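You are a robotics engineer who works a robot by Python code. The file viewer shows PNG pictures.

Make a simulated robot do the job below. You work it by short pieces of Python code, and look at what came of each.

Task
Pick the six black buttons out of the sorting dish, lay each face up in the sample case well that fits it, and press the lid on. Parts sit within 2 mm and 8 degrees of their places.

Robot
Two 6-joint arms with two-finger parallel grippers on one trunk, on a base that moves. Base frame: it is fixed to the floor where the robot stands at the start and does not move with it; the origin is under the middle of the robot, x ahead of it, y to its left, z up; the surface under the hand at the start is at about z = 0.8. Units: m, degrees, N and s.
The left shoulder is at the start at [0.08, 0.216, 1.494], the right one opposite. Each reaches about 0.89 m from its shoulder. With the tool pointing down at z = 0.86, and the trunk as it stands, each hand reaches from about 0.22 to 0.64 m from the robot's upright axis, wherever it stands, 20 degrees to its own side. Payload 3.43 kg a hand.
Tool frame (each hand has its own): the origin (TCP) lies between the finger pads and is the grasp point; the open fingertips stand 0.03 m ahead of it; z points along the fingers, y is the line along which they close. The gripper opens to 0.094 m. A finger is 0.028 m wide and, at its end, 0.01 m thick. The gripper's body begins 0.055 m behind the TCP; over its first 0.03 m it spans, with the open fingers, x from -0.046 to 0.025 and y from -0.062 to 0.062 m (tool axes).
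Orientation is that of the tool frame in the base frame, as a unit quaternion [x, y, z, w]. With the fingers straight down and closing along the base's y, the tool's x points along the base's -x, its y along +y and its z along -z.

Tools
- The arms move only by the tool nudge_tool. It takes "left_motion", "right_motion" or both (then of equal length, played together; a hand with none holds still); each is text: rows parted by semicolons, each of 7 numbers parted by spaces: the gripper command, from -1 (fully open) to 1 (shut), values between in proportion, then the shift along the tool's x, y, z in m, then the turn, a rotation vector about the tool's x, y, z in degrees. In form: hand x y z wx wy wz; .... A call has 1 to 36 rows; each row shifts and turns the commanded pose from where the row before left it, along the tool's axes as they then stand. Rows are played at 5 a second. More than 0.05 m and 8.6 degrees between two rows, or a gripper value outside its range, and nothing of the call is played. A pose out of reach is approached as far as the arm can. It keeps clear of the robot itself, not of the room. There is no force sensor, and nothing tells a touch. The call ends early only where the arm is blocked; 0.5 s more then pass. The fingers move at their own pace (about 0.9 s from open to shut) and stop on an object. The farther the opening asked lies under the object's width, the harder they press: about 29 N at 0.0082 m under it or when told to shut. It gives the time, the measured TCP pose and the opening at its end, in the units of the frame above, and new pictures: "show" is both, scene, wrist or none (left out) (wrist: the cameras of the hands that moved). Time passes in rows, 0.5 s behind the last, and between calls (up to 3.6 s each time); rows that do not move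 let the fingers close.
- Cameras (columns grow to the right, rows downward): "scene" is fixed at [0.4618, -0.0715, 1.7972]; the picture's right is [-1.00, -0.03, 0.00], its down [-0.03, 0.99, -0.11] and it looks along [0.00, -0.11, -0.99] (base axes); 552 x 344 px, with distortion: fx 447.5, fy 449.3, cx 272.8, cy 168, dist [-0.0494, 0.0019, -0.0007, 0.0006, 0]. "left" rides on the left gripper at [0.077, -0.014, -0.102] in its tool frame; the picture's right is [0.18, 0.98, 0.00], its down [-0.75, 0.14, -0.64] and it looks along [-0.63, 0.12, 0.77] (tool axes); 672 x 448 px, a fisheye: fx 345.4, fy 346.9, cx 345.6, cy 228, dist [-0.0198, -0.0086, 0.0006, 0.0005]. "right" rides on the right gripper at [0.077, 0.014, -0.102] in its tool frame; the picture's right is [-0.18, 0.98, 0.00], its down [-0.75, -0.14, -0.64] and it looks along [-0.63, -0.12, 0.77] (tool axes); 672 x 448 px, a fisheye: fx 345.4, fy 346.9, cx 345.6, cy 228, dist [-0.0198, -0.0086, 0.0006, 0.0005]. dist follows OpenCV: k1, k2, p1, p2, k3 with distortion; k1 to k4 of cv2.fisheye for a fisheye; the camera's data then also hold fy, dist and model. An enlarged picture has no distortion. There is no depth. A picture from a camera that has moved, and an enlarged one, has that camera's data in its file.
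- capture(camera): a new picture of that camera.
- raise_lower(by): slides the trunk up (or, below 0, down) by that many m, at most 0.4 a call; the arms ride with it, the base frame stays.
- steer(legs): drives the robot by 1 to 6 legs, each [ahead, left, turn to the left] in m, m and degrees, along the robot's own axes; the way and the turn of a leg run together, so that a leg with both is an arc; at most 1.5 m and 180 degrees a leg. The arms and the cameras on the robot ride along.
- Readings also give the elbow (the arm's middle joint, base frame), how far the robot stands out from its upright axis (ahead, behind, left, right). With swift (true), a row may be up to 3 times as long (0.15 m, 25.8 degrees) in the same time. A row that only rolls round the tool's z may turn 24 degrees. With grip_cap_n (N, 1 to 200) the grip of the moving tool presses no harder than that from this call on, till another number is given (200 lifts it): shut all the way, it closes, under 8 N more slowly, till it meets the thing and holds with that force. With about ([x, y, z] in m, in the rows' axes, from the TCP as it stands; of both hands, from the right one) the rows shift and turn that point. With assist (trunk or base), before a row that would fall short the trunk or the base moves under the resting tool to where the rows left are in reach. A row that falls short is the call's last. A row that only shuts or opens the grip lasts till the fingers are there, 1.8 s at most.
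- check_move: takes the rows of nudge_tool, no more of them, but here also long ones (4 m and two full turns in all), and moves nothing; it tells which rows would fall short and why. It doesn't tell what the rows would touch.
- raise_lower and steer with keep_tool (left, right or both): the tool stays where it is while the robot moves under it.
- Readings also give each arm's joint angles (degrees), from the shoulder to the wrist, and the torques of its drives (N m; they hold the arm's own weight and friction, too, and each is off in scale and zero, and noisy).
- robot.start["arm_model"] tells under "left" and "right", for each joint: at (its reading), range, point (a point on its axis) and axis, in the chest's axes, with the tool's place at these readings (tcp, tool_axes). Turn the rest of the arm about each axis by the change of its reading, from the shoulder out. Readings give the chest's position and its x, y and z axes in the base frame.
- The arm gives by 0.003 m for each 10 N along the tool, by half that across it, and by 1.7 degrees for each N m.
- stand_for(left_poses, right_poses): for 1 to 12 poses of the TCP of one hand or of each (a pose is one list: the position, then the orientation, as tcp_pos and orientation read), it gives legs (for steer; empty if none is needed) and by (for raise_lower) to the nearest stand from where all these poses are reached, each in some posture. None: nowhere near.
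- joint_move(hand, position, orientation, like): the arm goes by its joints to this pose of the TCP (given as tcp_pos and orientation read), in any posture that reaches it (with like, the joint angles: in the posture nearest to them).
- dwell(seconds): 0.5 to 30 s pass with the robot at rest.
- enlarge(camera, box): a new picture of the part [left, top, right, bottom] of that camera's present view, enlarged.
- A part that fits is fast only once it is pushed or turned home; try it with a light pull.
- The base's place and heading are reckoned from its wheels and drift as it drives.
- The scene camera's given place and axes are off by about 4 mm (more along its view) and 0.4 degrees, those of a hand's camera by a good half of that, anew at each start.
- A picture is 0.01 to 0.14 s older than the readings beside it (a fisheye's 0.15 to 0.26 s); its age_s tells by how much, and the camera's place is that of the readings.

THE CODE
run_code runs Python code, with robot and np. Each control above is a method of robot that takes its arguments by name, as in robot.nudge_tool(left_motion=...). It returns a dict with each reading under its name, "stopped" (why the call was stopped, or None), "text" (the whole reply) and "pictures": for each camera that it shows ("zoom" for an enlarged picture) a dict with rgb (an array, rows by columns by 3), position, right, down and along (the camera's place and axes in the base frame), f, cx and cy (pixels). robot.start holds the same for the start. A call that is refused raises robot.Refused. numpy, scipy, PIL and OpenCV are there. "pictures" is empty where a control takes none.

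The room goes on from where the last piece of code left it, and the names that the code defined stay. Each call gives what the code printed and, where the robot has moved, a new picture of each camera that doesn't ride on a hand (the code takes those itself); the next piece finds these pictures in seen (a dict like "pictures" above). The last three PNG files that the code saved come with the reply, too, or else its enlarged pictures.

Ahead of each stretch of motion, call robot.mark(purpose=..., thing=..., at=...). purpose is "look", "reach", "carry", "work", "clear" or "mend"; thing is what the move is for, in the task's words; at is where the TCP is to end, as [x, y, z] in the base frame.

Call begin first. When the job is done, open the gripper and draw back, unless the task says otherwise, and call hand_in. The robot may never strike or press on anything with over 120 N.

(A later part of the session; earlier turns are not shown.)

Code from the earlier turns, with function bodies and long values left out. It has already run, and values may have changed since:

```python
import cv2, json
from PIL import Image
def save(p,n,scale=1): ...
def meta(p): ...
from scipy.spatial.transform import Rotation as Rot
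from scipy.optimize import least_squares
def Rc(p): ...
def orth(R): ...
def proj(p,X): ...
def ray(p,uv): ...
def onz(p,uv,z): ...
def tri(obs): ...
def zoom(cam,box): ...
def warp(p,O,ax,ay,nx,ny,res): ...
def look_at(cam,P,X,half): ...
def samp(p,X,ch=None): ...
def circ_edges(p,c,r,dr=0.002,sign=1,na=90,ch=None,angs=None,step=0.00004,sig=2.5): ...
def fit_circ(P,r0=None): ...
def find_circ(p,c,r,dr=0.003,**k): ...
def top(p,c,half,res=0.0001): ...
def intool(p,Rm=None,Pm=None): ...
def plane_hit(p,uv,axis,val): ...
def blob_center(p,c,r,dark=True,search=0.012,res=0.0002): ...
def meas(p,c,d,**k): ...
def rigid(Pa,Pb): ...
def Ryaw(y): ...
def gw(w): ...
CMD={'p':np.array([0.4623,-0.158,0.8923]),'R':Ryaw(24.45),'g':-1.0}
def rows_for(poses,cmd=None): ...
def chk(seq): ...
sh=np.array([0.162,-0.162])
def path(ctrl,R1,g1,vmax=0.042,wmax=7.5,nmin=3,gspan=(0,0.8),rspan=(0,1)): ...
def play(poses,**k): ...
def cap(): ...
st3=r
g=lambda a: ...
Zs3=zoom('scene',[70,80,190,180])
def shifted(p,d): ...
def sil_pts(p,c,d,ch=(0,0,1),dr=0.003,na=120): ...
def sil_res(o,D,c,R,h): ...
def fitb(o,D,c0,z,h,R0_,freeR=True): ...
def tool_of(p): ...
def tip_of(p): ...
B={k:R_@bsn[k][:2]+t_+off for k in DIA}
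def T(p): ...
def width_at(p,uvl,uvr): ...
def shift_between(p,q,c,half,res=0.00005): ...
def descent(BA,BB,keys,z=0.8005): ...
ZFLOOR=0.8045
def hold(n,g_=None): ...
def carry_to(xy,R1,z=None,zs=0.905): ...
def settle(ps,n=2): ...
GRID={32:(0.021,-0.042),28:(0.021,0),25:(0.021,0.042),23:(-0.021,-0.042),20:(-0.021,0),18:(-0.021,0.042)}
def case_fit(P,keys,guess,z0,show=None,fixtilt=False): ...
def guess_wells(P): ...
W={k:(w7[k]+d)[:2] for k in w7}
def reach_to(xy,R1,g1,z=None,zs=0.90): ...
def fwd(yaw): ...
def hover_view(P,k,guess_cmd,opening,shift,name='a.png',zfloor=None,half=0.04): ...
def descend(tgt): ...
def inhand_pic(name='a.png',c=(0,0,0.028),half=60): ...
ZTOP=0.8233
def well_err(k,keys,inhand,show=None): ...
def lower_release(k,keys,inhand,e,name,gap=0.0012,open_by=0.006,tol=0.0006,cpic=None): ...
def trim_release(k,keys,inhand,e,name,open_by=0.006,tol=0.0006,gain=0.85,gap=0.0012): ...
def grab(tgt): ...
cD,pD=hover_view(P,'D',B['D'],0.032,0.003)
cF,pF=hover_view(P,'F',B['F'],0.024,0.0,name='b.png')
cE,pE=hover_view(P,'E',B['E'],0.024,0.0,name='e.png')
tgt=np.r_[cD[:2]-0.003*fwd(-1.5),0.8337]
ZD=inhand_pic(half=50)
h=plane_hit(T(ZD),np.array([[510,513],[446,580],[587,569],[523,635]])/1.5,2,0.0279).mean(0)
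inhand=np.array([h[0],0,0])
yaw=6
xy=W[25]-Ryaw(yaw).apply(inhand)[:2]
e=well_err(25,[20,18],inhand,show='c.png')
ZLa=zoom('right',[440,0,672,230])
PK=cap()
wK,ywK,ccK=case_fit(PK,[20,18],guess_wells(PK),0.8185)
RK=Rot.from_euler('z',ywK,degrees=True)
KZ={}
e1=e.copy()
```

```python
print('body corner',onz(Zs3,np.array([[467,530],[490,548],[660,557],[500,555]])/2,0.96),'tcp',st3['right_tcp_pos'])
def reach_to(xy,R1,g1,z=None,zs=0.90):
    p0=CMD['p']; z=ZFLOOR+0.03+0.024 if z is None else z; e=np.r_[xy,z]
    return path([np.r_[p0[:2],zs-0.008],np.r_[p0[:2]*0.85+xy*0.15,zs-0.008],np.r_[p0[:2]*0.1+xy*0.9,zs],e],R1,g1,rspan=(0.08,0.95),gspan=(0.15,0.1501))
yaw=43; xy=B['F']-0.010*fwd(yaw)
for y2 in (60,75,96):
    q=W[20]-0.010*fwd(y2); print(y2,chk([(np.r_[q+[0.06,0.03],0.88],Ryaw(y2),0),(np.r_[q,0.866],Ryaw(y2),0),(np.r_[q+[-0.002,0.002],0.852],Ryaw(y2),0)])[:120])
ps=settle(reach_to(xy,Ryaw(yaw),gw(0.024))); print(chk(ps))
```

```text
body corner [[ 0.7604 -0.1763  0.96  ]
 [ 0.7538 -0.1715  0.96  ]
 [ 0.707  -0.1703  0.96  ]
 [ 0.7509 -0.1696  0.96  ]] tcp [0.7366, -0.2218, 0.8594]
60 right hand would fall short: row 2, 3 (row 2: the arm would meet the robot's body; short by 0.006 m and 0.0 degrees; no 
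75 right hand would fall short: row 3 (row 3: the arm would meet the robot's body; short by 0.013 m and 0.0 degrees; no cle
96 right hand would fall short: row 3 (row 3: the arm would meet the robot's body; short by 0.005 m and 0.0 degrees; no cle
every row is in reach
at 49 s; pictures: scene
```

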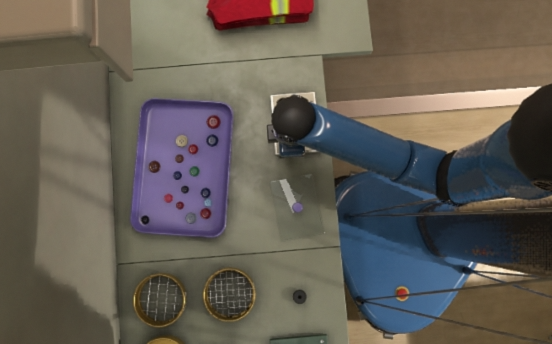

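```python
def limit(k,yaw,s,lean=0,z=0.8233):
    u=(W[k]-sh)/np.linalg.norm(W[k]-sh)
    Rl=Rot.from_rotvec(np.radians(lean)*np.array([-u[1],u[0],0]))*Ryaw(yaw)
    p=np.r_[W[k],z]-Rl.apply([-s,0,0.03]); U=np.r_[u,0]
    best=None
    for m in (-0.016,-0.012,-0.008,-0.004,0,0.003,0.006,0.009):
        t=chk([(p+U*0.08+[0,0,0.02],Rl,0),(p-U*m,Rl,0)])
        if 'every row' in t: best=m
        else: break
    return best
for a in ((20,96,0.01,0),(20,120,0.01,0),(20,135,0.01,0),(20,96,0.01,1.5),(20,120,0.01,1),(18,-20,0,4),(18,-20,0,5),(18,-20,0,6),(18,-20,-0.008,3),(18,-20,-0.008,4),(18,-20,-0.01,2.5)):
    print(a,limit(*a))
```

```text
(20, 96, 0.01, 0) 0.003
(20, 120, 0.01, 0) 0.006
(20, 135, 0.01, 0) 0.006
(20, 96, 0.01, 1.5) 0.009
(20, 120, 0.01, 1) 0.009
(18, -20, 0, 4) 0
(18, -20, 0, 5) 0.003
(18, -20, 0, 6) None
(18, -20, -0.008, 3) 0.003
(18, -20, -0.008, 4) 0.006
(18, -20, -0.01, 2.5) 0.003
at 49 s; pictures: scene
```

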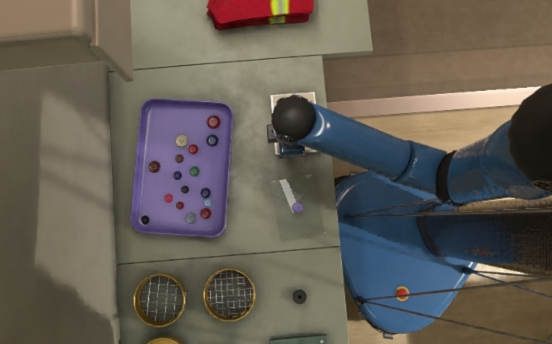

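```python
yaw=43; xy=B['F']-0.0105*fwd(yaw)
robot.mark(purpose='reach',thing='black 20 mm button',at=[*xy,ZFLOOR+0.03])
r=play(settle(reach_to(xy,Ryaw(yaw),gw(0.024)))); P=cap(); save(P,'b.png',1.5)
cF,pF=hover_view(P,'F',B['F'],0.024,0.010)
Zs=zoom('scene',[70,170,190,260]); save(Zs,'c.png',2)
```

```text
rows 16 stopped None t 52.0 tcp [0.7366, -0.0647, 0.8582] err mm [ 0.7 -1.  -0.3] rot err [-0.21 -0.08 -0.18] w 0.0247 chest z 1.3634
   q [14.6, 41.1, 0.0, 46.3, -0.3, -87.4, -33.1] tau [-0.01, 22.04, -0.21, 10.02, 0.02, -0.02, -0.04]
F cmd frame [ 0.7432 -0.0575  0.8057] dia 18.974828822850323 res 0.11365069579617228 in tool [-0.0097 -0.0004  0.0528]
at 52 s; pictures: scene, b.png, a.png, c.png
```

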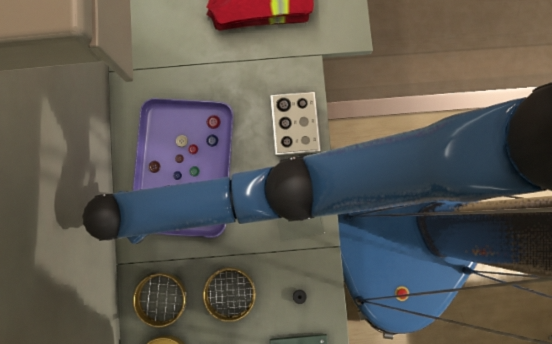

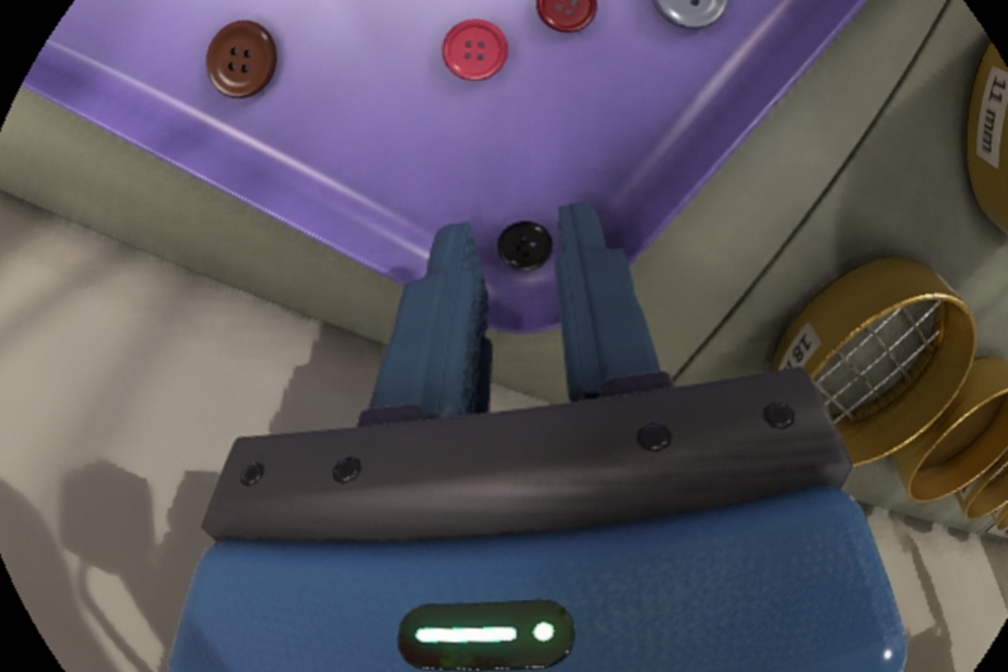

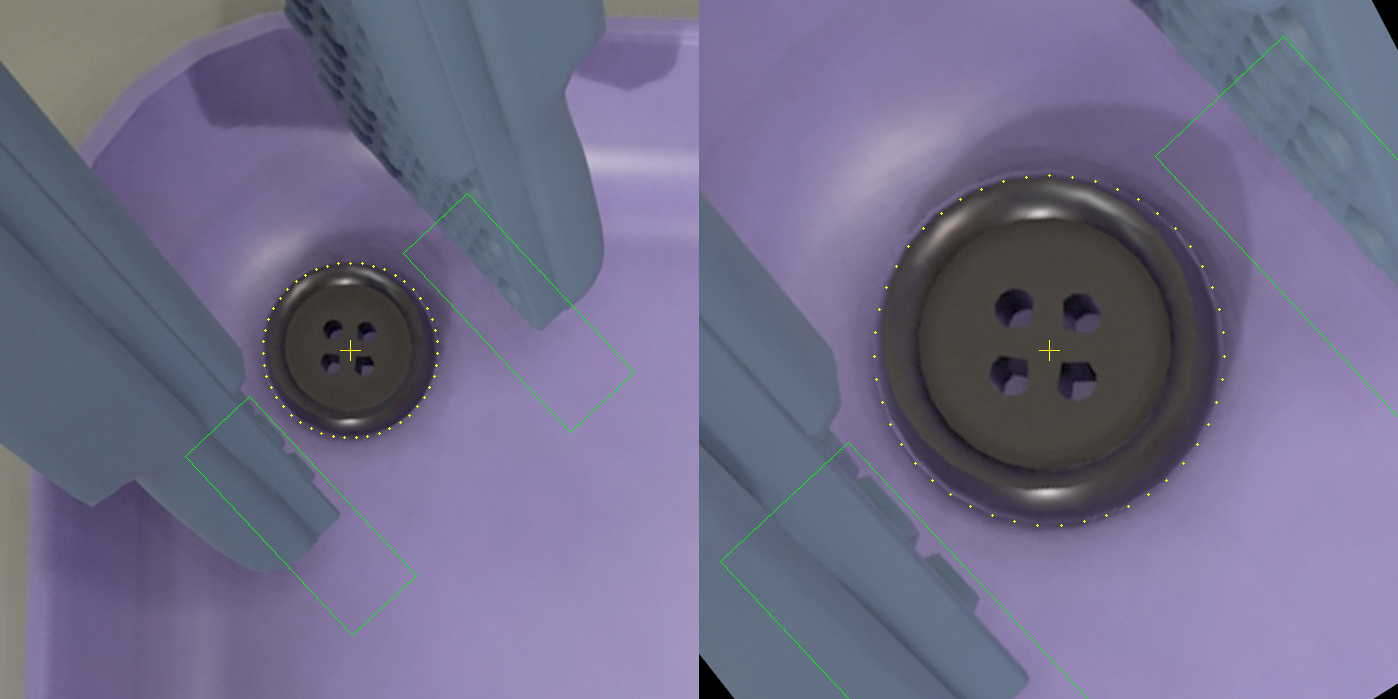

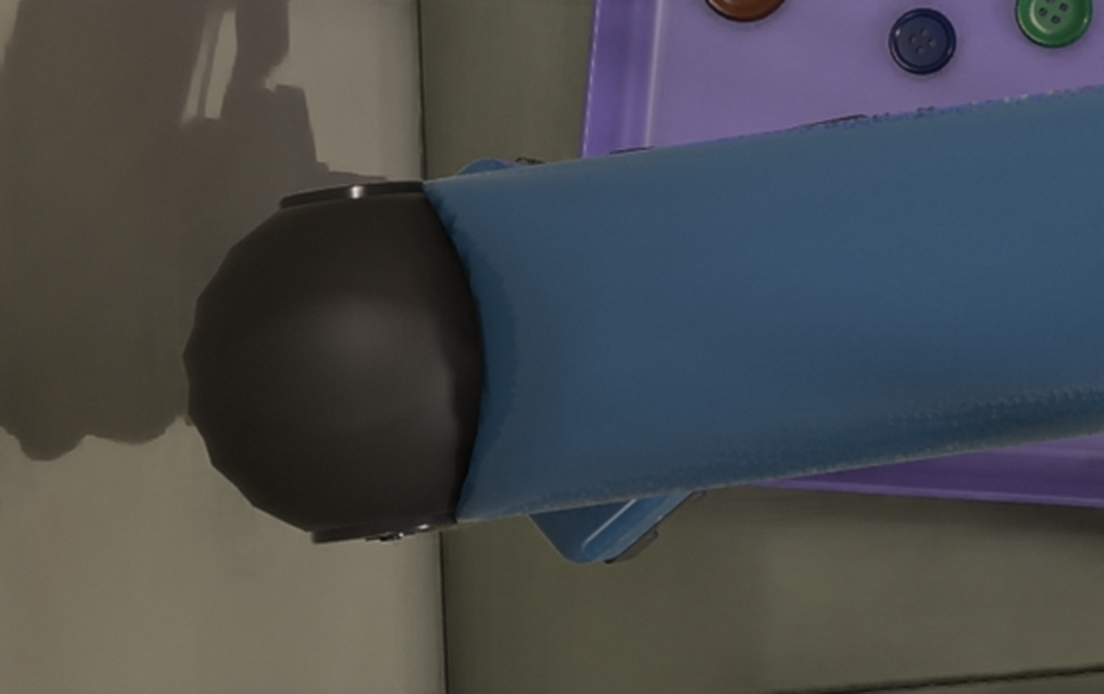

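```python
tgt=np.r_[cF[:2]-0.0100*fwd(43),0.8338]
robot.mark(purpose='reach',thing='black 20 mm button',at=list(tgt))
r=descend(tgt); Z=inhand_pic(c=(-0.006,0,0.028),half=60)
```

```text
rows 6 stopped None t 53.3 tcp [0.7358, -0.0645, 0.8344] err mm [-0.1 -0.2  0.6] rot err [-0.17 -0.19 -0.18] w 0.0247 chest z 1.3634
   q [14.7, 42.9, 0.0, 38.5, -0.2, -81.3, -33.1] tau [-0.46, 21.0, -0.08, 8.95, 0.08, -0.1, -0.04]
at 53 s; pictures: scene, a.png
```

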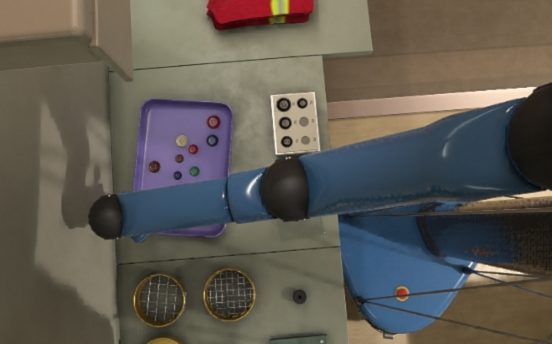

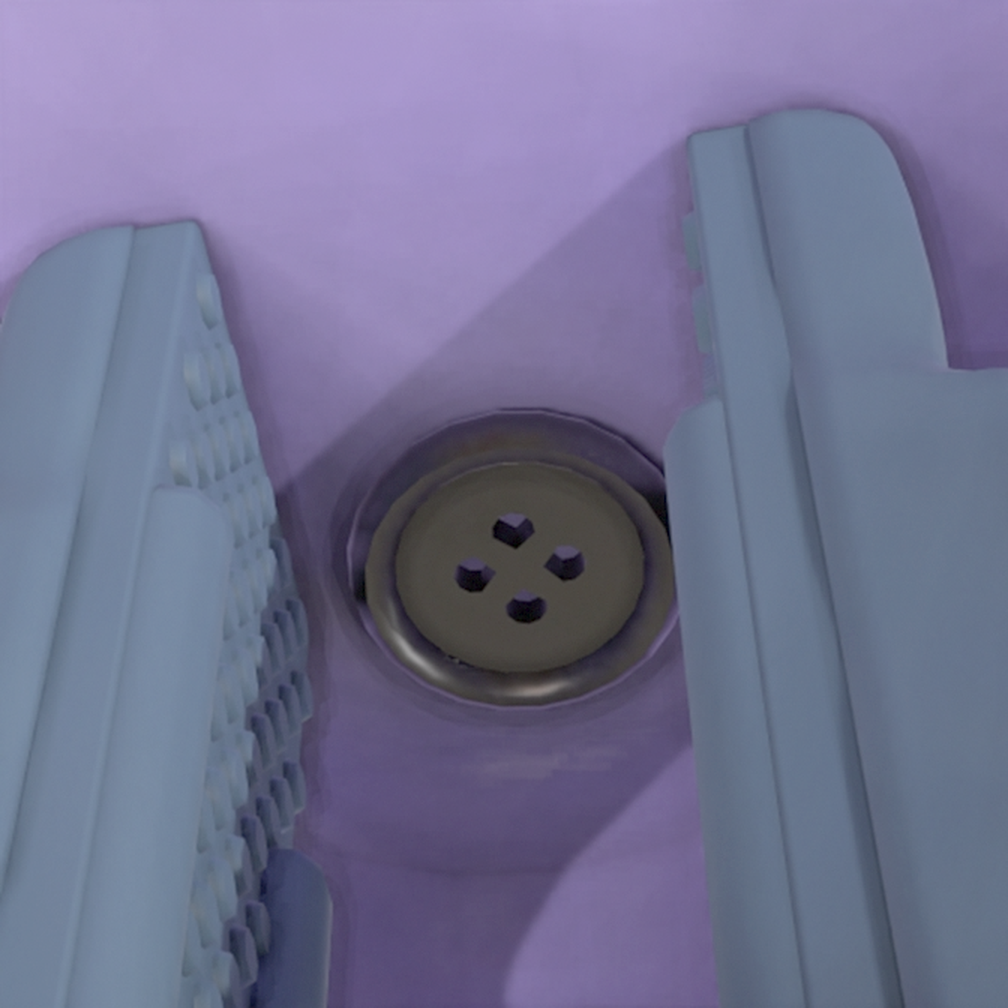

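```python
print(plane_hit(T(Z),np.array([[513,529],[474,574],[565,563],[526,607]])/1.5,2,0.0282).mean(0))
r=play(hold(1,1.0)); ZF=inhand_pic(c=(-0.008,0,0.028),half=50)
```

```text
[-0.0097  0.0002  0.0282]
rows 1 stopped None t 54.4 tcp [0.736, -0.065, 0.834] err mm [ 0.1 -0.7  0.2] rot err [ 0.    0.   -0.08] w 0.0189 chest z 1.3634
   q [14.8, 42.7, 0.0, 38.9, 0.0, -81.6, -33.2] tau [-0.49, 22.37, 0.0, 8.62, 0.07, 0.08, -0.06]
at 54 s; pictures: scene, a.png
```

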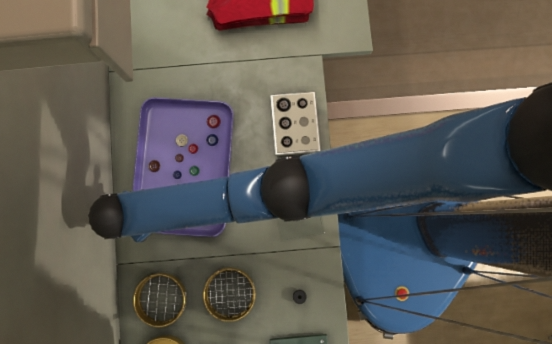

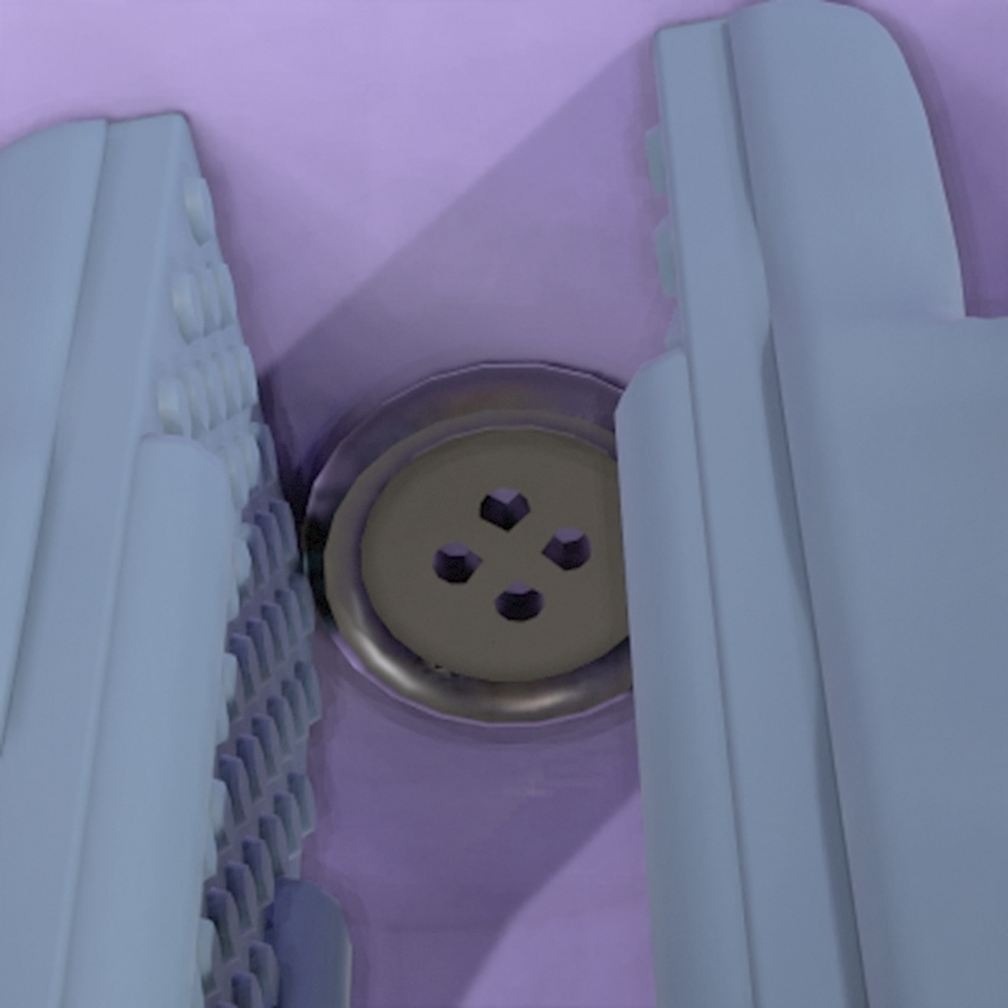

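```python
h=plane_hit(T(ZF),np.array([[505,508],[457,563],[567,549],[519,602]])/1.5,2,0.0282).mean(0); print(h)
inhand=np.array([h[0],0,0]); yaw=112
xy=W[20]-Ryaw(yaw).apply(inhand)[:2]
ps=settle(carry_to(xy,Ryaw(yaw)),2); t_=chk(ps); print(t_)
if 'every row' in t_:
    robot.mark(purpose='carry',thing='black 20 mm button to its well',at=[*xy,ZTOP+0.031])
    r=play(ps); P=cap(); save(P,'a.png',1.5)
    Z=inhand_pic('b.png',c=(-0.008,0,0.028),half=50)
```

```text
[-0.0102  0.      0.0282]
every row is in reach
rows 20 stopped None t 58.5 tcp [0.3988, -0.2938, 0.8648] err mm [-2.5  1.4 -0.5] rot err [ 0.13 -0.22 -0.24] w 0.0189 chest z 1.3634
   q [53.7, -12.3, 0.0, 121.3, 0.2, -108.9, -140.9] tau [-0.73, 5.06, -0.2, 9.51, -0.11, -0.07, 0.01]
at 59 s; pictures: scene, a.png, b.png
```

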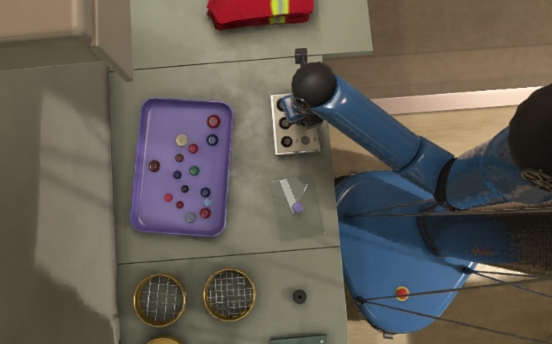

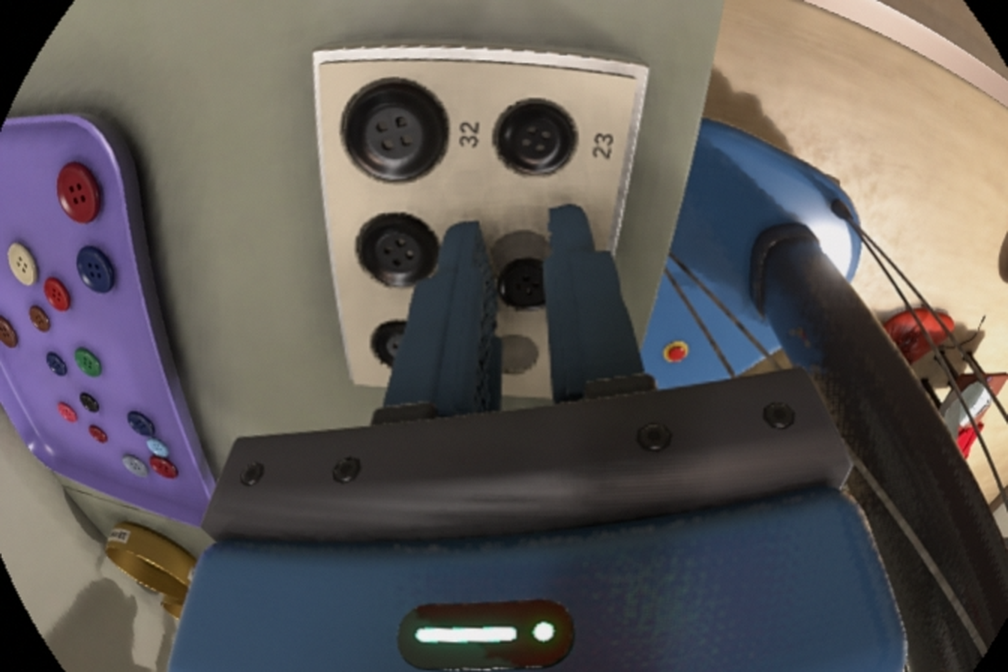

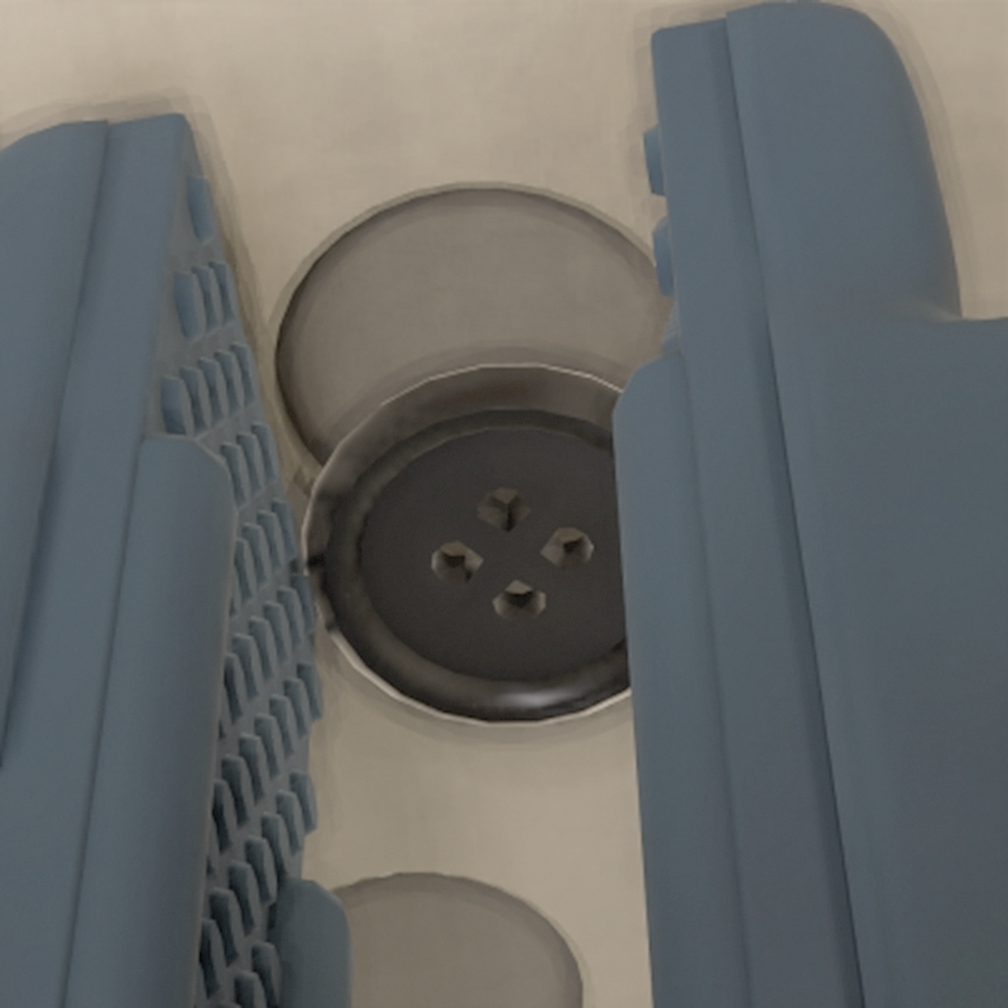

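```python
PF=cap(); wF,ywF,ccF=case_fit(PF,[18,20],guess_wells(PF),0.8185,fixtilt=True,show='c.png')
print('well-button',(wF[20]-tip_of(PF)-CMD['R'].apply(inhand))*1000)
def cwarp(p,cc,yaw,q,half,z=0.0,res=0.00005):
    Rr=Rot.from_euler('z',yaw,degrees=True); N=int(round(2*half/res))
    return warp(p,cc+Rr.apply([q[0]+half,q[1]+half,z]),Rr.apply([0,-1,0]),Rr.apply([-1,0,0]),N,N,res)
LAB={32:(-0.0015,-0.042),28:(-0.0015,0),25:(-0.0015,0.042),23:(-0.0405,-0.042),20:(-0.0405,0),18:(-0.0405,0.042)}
LSRC={32:'m2',28:'m2',25:'m1',23:'nr',20:'nm',18:'nl'}
def lg(a): return np.log(a.astype(np.float32).mean(2)+10)
def hp(a): return a-cv2.GaussianBlur(a,(0,0),25)
def lab_match(p,cc,yaw,k,z,search=0.003):
    t=hp(lg(cwarp(KZ[LSRC[k]],ccK,ywK,LAB[k],0.0052,z)))[30:-30]
    b=hp(lg(cwarp(p,cc,yaw,LAB[k],0.0052+search,z)))
    Rr=cv2.matchTemplate(b,t,cv2.TM_CCOEFF_NORMED); i,j=np.unravel_index(Rr.argmax(),Rr.shape); n0=search/0.00005
    return np.array([-(i-30-n0),-(j-n0)])*0.00005,Rr.max()
RF=Rot.from_euler('z',ywF,degrees=True)
LF={k:look_at('right',PF,ccF+RF.apply([*LAB[k],0]),35) for k in (32,23)}
for z in (0,0.0005,0.001): print(z,[(k,lab_match(LF[k],ccF,ywF,k,z)) for k in LF])
Image.fromarray(np.vstack([np.hstack([cwarp(KZ[LSRC[k]],ccK,ywK,LAB[k],0.0052,0.0006) for k in LAB]),np.hstack([cwarp(LF[k],ccF,ywF,LAB[k],0.0052,0.0006) for k in (32,32,32,23,23,23)])])).save('a.png')
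FZ={nm:look_at('right',PF,ccF+RF.apply([*q,0]),55) for nm,q in dict(nr=(-0.04,-0.058),fr=(0.04,-0.058),r=(0,-0.055),fl=(0.04,0.058),fm=(0.04,0),nm=(-0.045,0)).items()}
Image.fromarray(np.hstack([FZ['fr']['rgb'],FZ['nr']['rgb']])).save('b.png')
```

```text
case centre [ 0.4177 -0.2829  0.8187] yaw 6.39 tilt 0.00 0.00 clear 0.57 inl 0.69
well-button [  1.5558  -1.0411 -12.431 ]
0 [(32, (array([-0.0002,  0.0011]), np.float32(0.9886712))), (23, (array([-0.0001,  0.0009]), np.float32(0.9850235)))]
0.0005 [(32, (array([-0.    ,  0.0006]), np.float32(0.9899984))), (23, (array([0.0001, 0.0004]), np.float32(0.9877124)))]
0.001 [(32, (array([0.0002, 0.0001]), np.float32(0.9874948))), (23, (array([ 0.0003, -0.0001]), np.float32(0.9861356)))]
at 59 s; pictures: c.png, a.png, b.png
```

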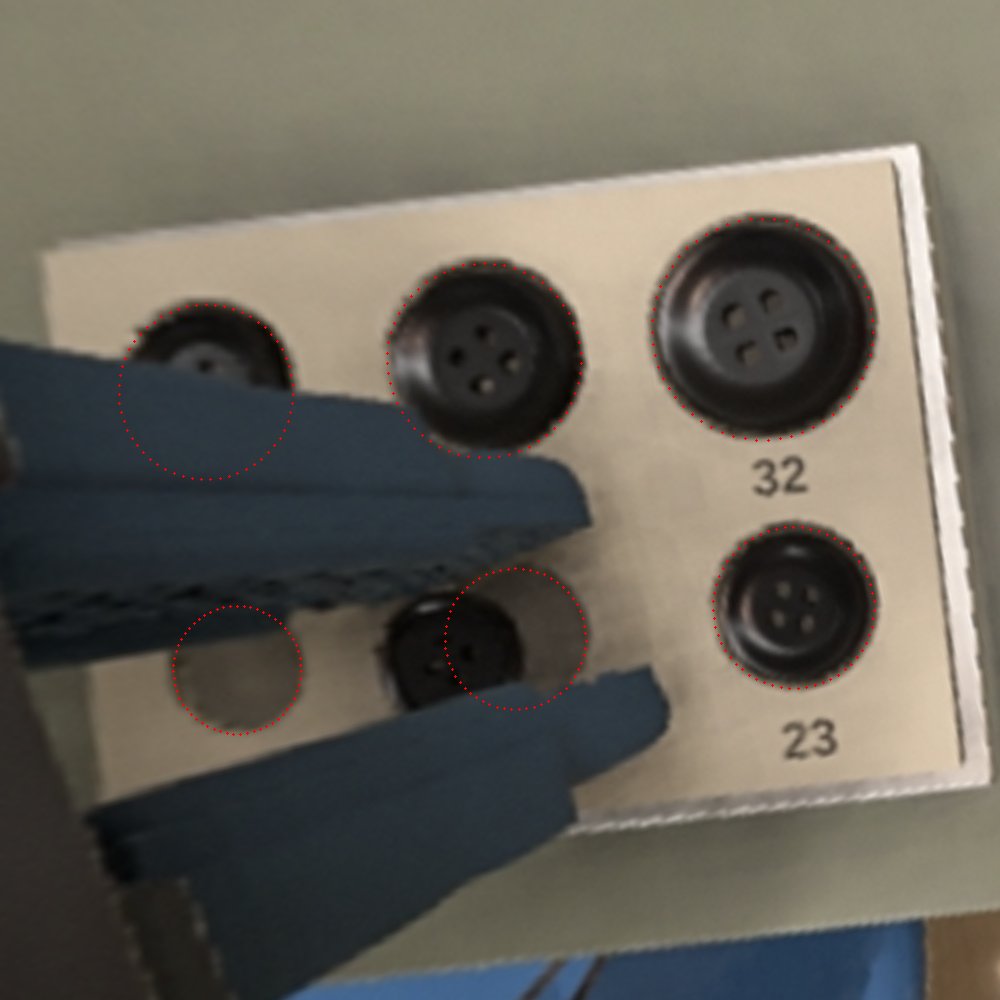

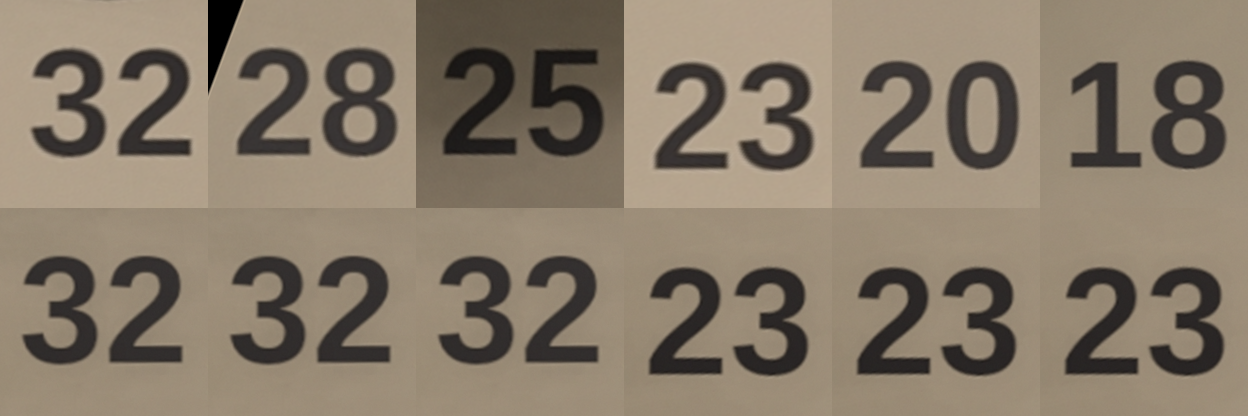

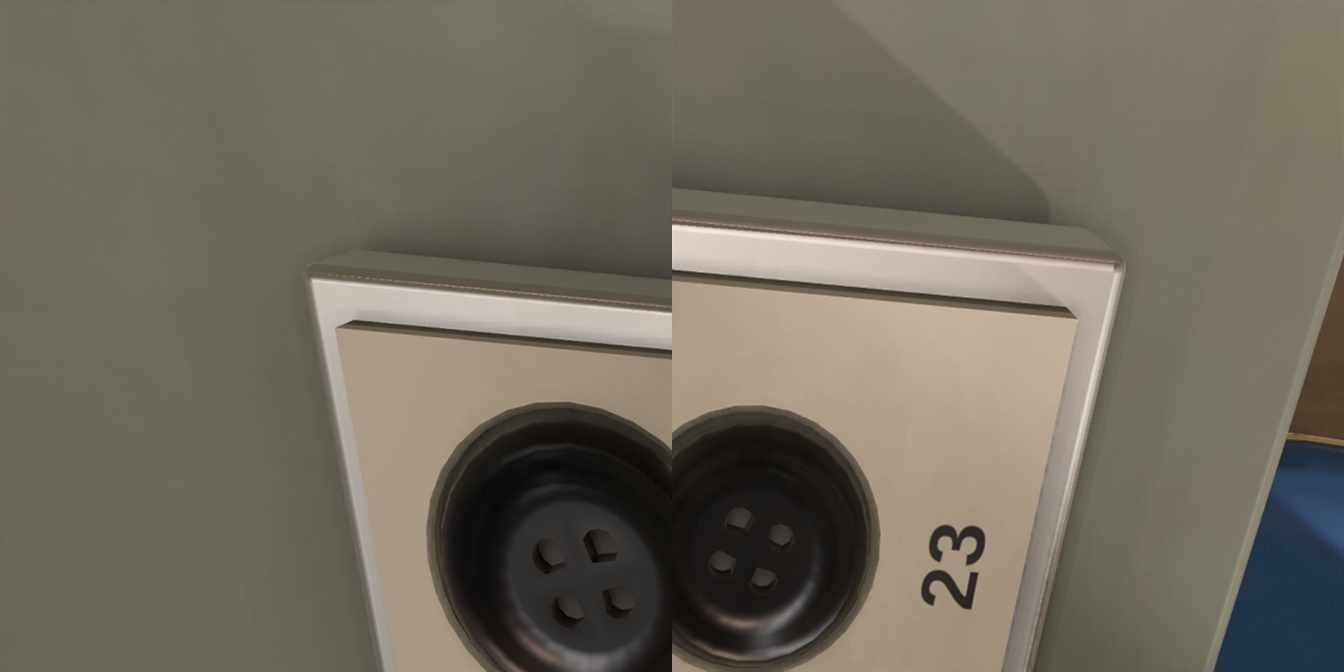

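```python
ZLAB=0.001
def case_fit2(P,wells,labs,cc,yaw=6.45,verbose=True):
    o=P['position']; pics={}
    Rr=Rot.from_euler('z',yaw,degrees=True); DL={}
    for k in labs:
        p=look_at('right',P,cc+Rr.apply([*LAB[k],0]),38); d,sc=lab_match(p,cc,yaw,k,ZLAB,search=0.005)
        if verbose: print(' label',k,np.round(d*1000,2),round(float(sc),2))
        if sc>0.8: X=cc+Rr.apply([*(LAB[k]+d),ZLAB]); DL[k]=(X-o)/np.linalg.norm(X-o)
    D={}
    def pose(x): return Rot.from_rotvec([x[4],x[5],0])*Rot.from_euler('z',x[3]),np.array(x[:3])
    def f(x):
        Rq,tt=pose(x); oo=Rq.inv().apply(o-tt); out=[]
        for k in D:
            d=Rq.inv().apply(D[k]); q=oo[:2]-d[:,:2]*(oo[2]/d[:,2:3])
            r_=(np.linalg.norm(q-GRID[k],axis=1)-(k/2000+0.00056))*1000
            out.append(np.sign(r_)*np.sqrt(np.log1p((r_/0.08)**2))*0.35)
        for k in DL:
            d=Rq.inv().apply(DL[k]); q=oo[:2]-d[:2]*((oo[2]-ZLAB)/d[2]); out.append((q-LAB[k])*1000/0.1)
        return np.r_[np.concatenate(out),np.degrees(x[4:6])/0.15,(np.degrees(x[3])-6.45)/(0.3 if len(DL)<2 else 2),(x[2]-cc[2])/0.002]
    x=least_squares(f,[*cc,np.radians(yaw),0,0],x_scale=0.001).x
    Rq,tt=pose(x)
    for k in wells:
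        c=Rq.apply([*GRID[k],0])+tt; p=look_at('right',P,c,46)
        E,s=circ_edges(p,c,(k+1.1)/2000,0.0007,na=120); ok=s>0.3*np.median(s); D[k]=ray(p,proj(p,E[ok]))
    x=least_squares(f,x,x_scale=0.001).x; Rq,tt=pose(x)
    if verbose: print('case centre',tt,'yaw %.2f tilt %.2f %.2f'%tuple(np.degrees(x[3:6])),'label res',np.round(f(x)[-4-2*len(DL):-4]*0.1,2))
    return {k:Rq.apply([*GRID[k],0])+tt for k in GRID},np.degrees(x[3]),tt
def cc_guess(P):
    d=tip_of(P)-(CMD['p']+CMD['R'].apply([0,0,0.03])); return np.r_[np.mean([W[k] for k in W],0),0.8226]+d
LABS=[32,23]
def well_err(k,keys,inhand,show=None):
    P=cap(); w,_,_=case_fit2(P,keys,LABS,cc_guess(P))
    o,Rt=tool_of(P); e=w[k]-o-Rt@(np.array(inhand)+[0,0,0.03]); print('well-button mm',e*1000); return e
e=well_err(20,[18,20],inhand)
e1=e.copy(); e1[:2]-=np.array([0.00055,-0.0003])
e2=lower_release(20,[18,20],inhand,e1,'black 20 mm button',open_by=0.004,gap=0.0012)
```

```text
label 32 [ 1.55 -1.1 ] 0.99
 label 23 [ 1.6 -1.2] 0.99
case centre [ 0.4177 -0.2827  0.8186] yaw 6.56 tilt 0.11 0.02 label res [-0.01  0.    0.06 -0.03]
well-button mm [  1.572   -0.989  -12.5507]
rows 5 stopped None t 59.6 tcp [0.4019, -0.296, 0.854] err mm [-0.5 -0.1  0.1] rot err [ 0.13 -0.22 -0.24] w 0.0189 chest z 1.3634
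   q [53.8, -12.4, 0.0, 119.4, 0.2, -106.8, -141.0] tau [-0.89, 5.43, -0.28, 9.28, -0.08, 0.07, 0.03]
 label 32 [ 1.5 -1.3] 0.99
 label 23 [ 1.65 -1.35] 0.99
case centre [ 0.4181 -0.2846  0.8196] yaw 6.48 tilt 0.14 -0.00 label res [-0.02  0.01  0.06 -0.02]
well-button mm [ 0.5807 -0.3893 -1.4756]
at 60 s; pictures: scene, a.png
```

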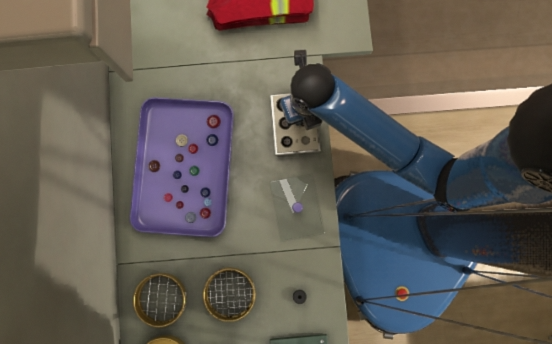

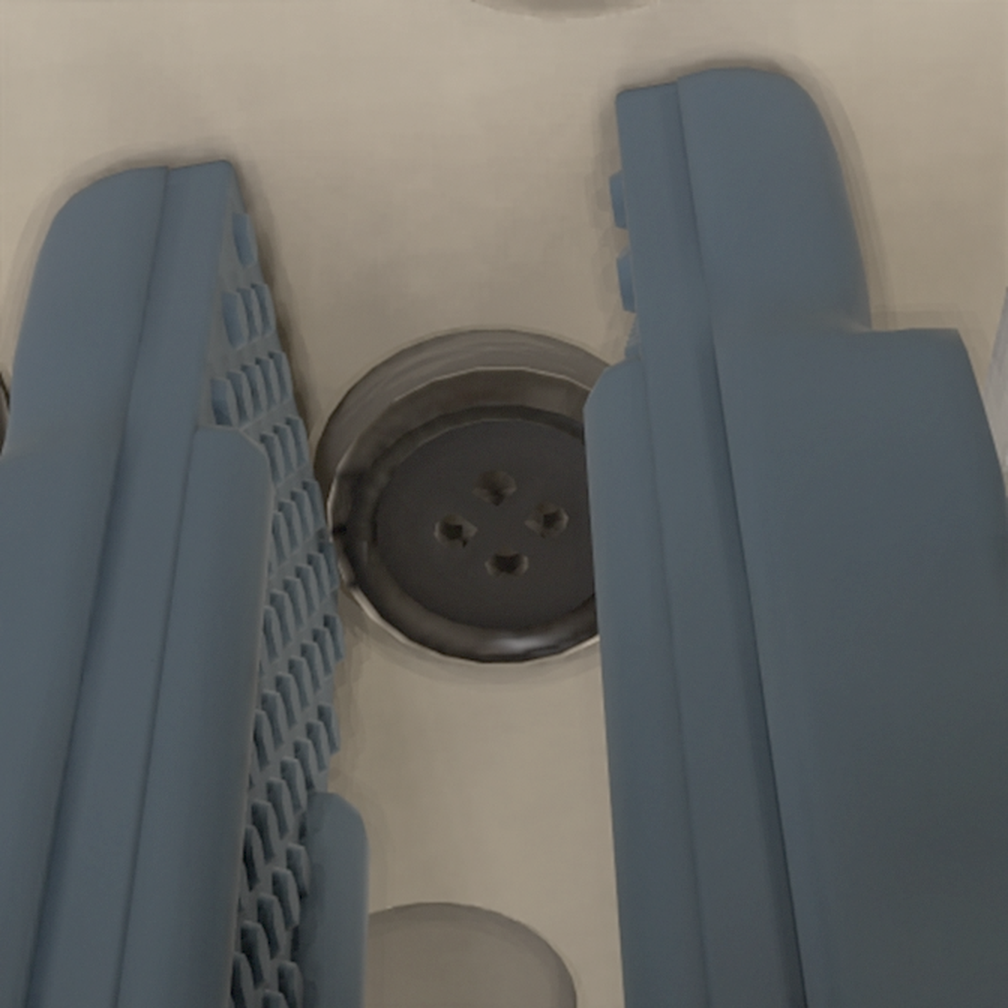

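```python
e2=trim_release(20,[18,20],inhand,e2,'black 20 mm button',open_by=0.004,gain=0.9,gap=0.0013)
```

```text
rows 3 stopped None t 60.3 tcp [0.4022, -0.297, 0.8537] err mm [-0.7 -0.8 -0.1] rot err [ 0.13 -0.22 -0.24] w 0.0189 chest z 1.3634
   q [53.7, -12.3, 0.0, 119.3, 0.2, -106.8, -140.8] tau [-0.03, 4.39, -0.02, 9.67, 0.03, 0.03, -0.04]
 label 32 [ 1.45 -1.65] 0.99
 label 23 [ 1.6  -1.85] 0.99
case centre [ 0.4177 -0.2834  0.8169] yaw 6.65 tilt 0.11 -0.02 label res [-0.02 -0.01  0.07 -0.07]
well-button mm [-0.0514 -0.4549 -1.2774]
rows 2 stopped None t 61.3 tcp [0.4023, -0.297, 0.8537] err mm [-0.6 -0.8 -0.1] rot err [ 0.13 -0.22 -0.24] w 0.0243 chest z 1.3634
   q [53.6, -12.3, 0.0, 119.3, 0.2, -106.9, -140.8] tau [-0.45, 5.12, 0.06, 9.21, 0.06, 0.06, 0.01]
released
at 61 s; pictures: scene, a.png, b.png
```

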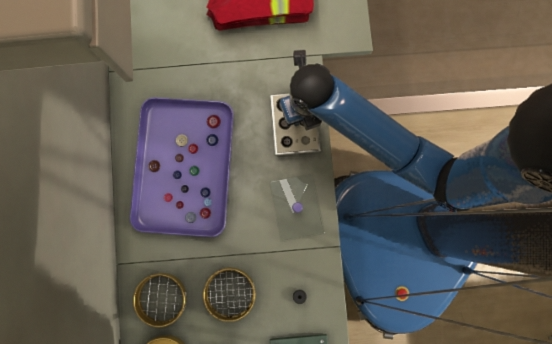

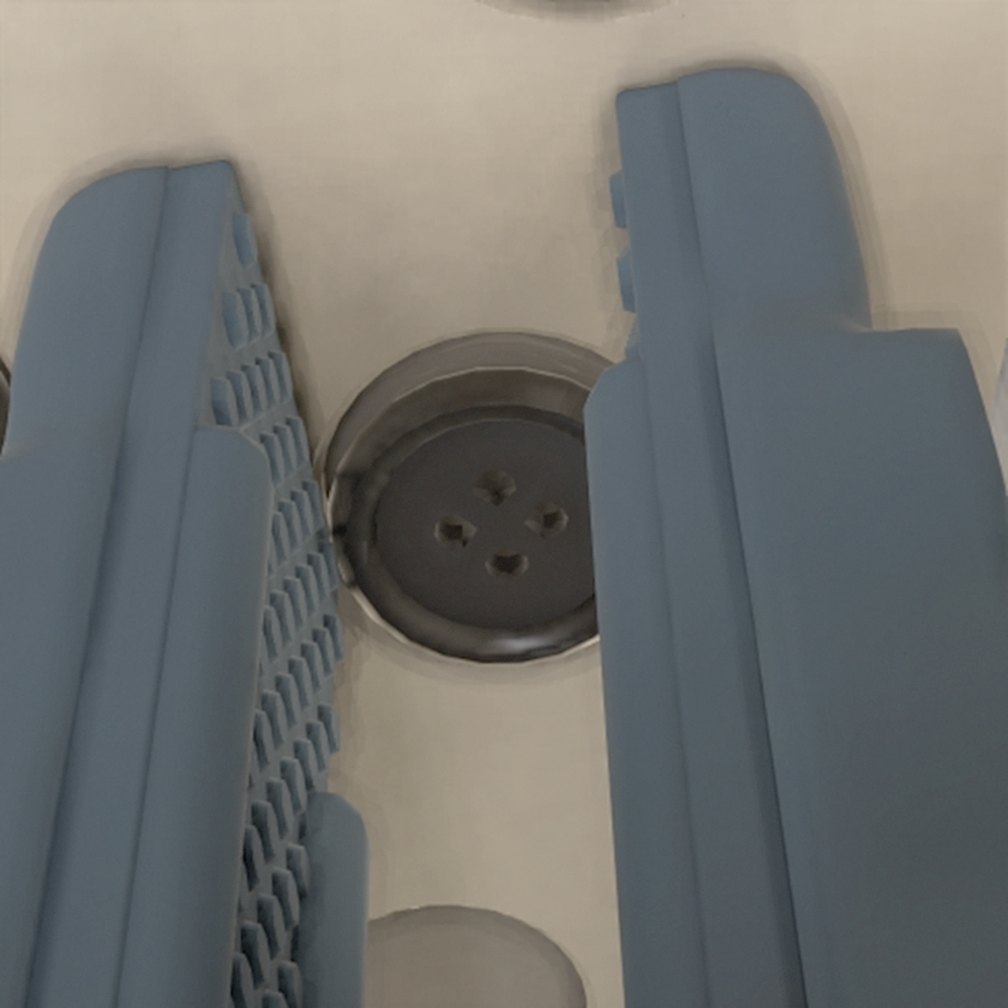

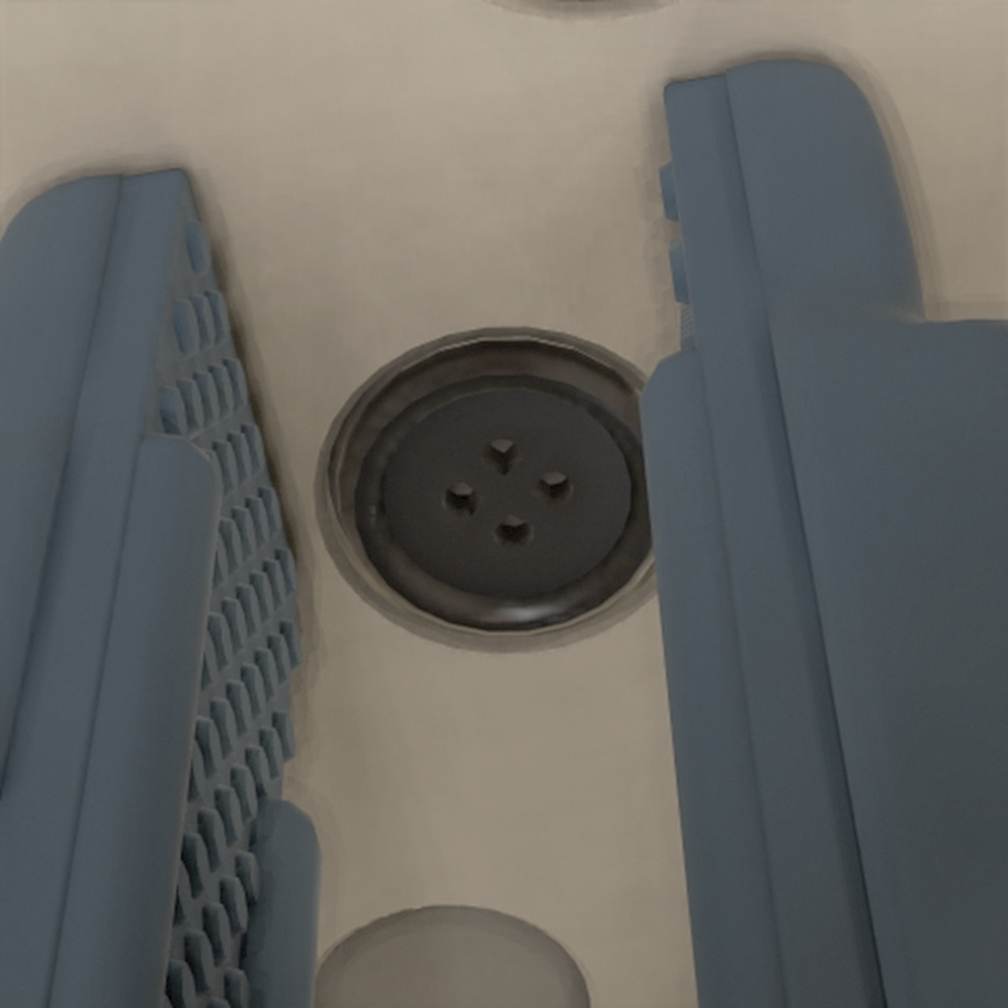

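```python
def Rlean(yaw,lean): 
    f_=fwd(yaw); return Rot.from_rotvec(np.radians(lean)*np.array([-f_[1],f_[0],0]))*Ryaw(yaw)
def limit2(yaw,s,lean,k=18,z=0.8248):
    u=(W[k]-sh)/np.linalg.norm(W[k]-sh); Rl=Rlean(yaw,lean)
    p=np.r_[W[k]+[0.0007,-0.0007],z]-Rl.apply([s,0,0.03]); U=np.r_[u,0]; best=None
    for m in (-0.008,-0.004,-0.002,0,0.002,0.004,0.006):
        t=chk([(p+U*0.08+[0,0.05,0.02],Ryaw(45),0),(p+U*0.04+[0,0,0.015],Rl,0),(p-U*m,Rl,0)])
        if 'every row' in t: best=m
        else: break
    return best
for a in ((6,0.0095,2),(6,0.0095,2.5),(6,0.0095,3),(-10,0.0095,2),(-10,0.0095,2.5),(-10,0.0095,3),(-25,0.0095,2),(-25,0.0095,2.5)): print(a,limit2(*a))
yaw=90; xy=B['E']+0.0095*fwd(yaw)
robot.mark(purpose='reach',thing='black 18 mm button',at=[*xy,ZFLOOR+0.03])
r=play(settle(reach_to(xy,Ryaw(yaw),CMD['g']))); P=cap(); save(P,'b.png',1.5)
cE,pE=hover_view(P,'E',B['E'],0.0243,-0.0095,half=0.05)
```

```text
(6, 0.0095, 2) 0.002
(6, 0.0095, 2.5) 0.004
(6, 0.0095, 3) 0.004
(-10, 0.0095, 2) 0.002
(-10, 0.0095, 2.5) 0.004
(-10, 0.0095, 3) 0.004
(-25, 0.0095, 2) 0
(-25, 0.0095, 2.5) 0.002
rows 15 stopped None t 64.4 tcp [0.657, -0.1175, 0.8583] err mm [-0.3 -0.1 -0.2] rot err [-0.16  0.32  0.16] w 0.0243 chest z 1.3634
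   q [19.1, 23.4, 0.0, 76.5, -0.1, -100.0, -84.8] tau [-0.23, 17.29, -0.04, 9.95, 0.02, -0.01, -0.07]
E cmd frame [ 0.659  -0.13    0.8057] dia 17.244564639764455 res 0.06881750479055537 in tool [ 0.0125 -0.0017  0.0528]
at 64 s; pictures: scene, b.png, a.png
```

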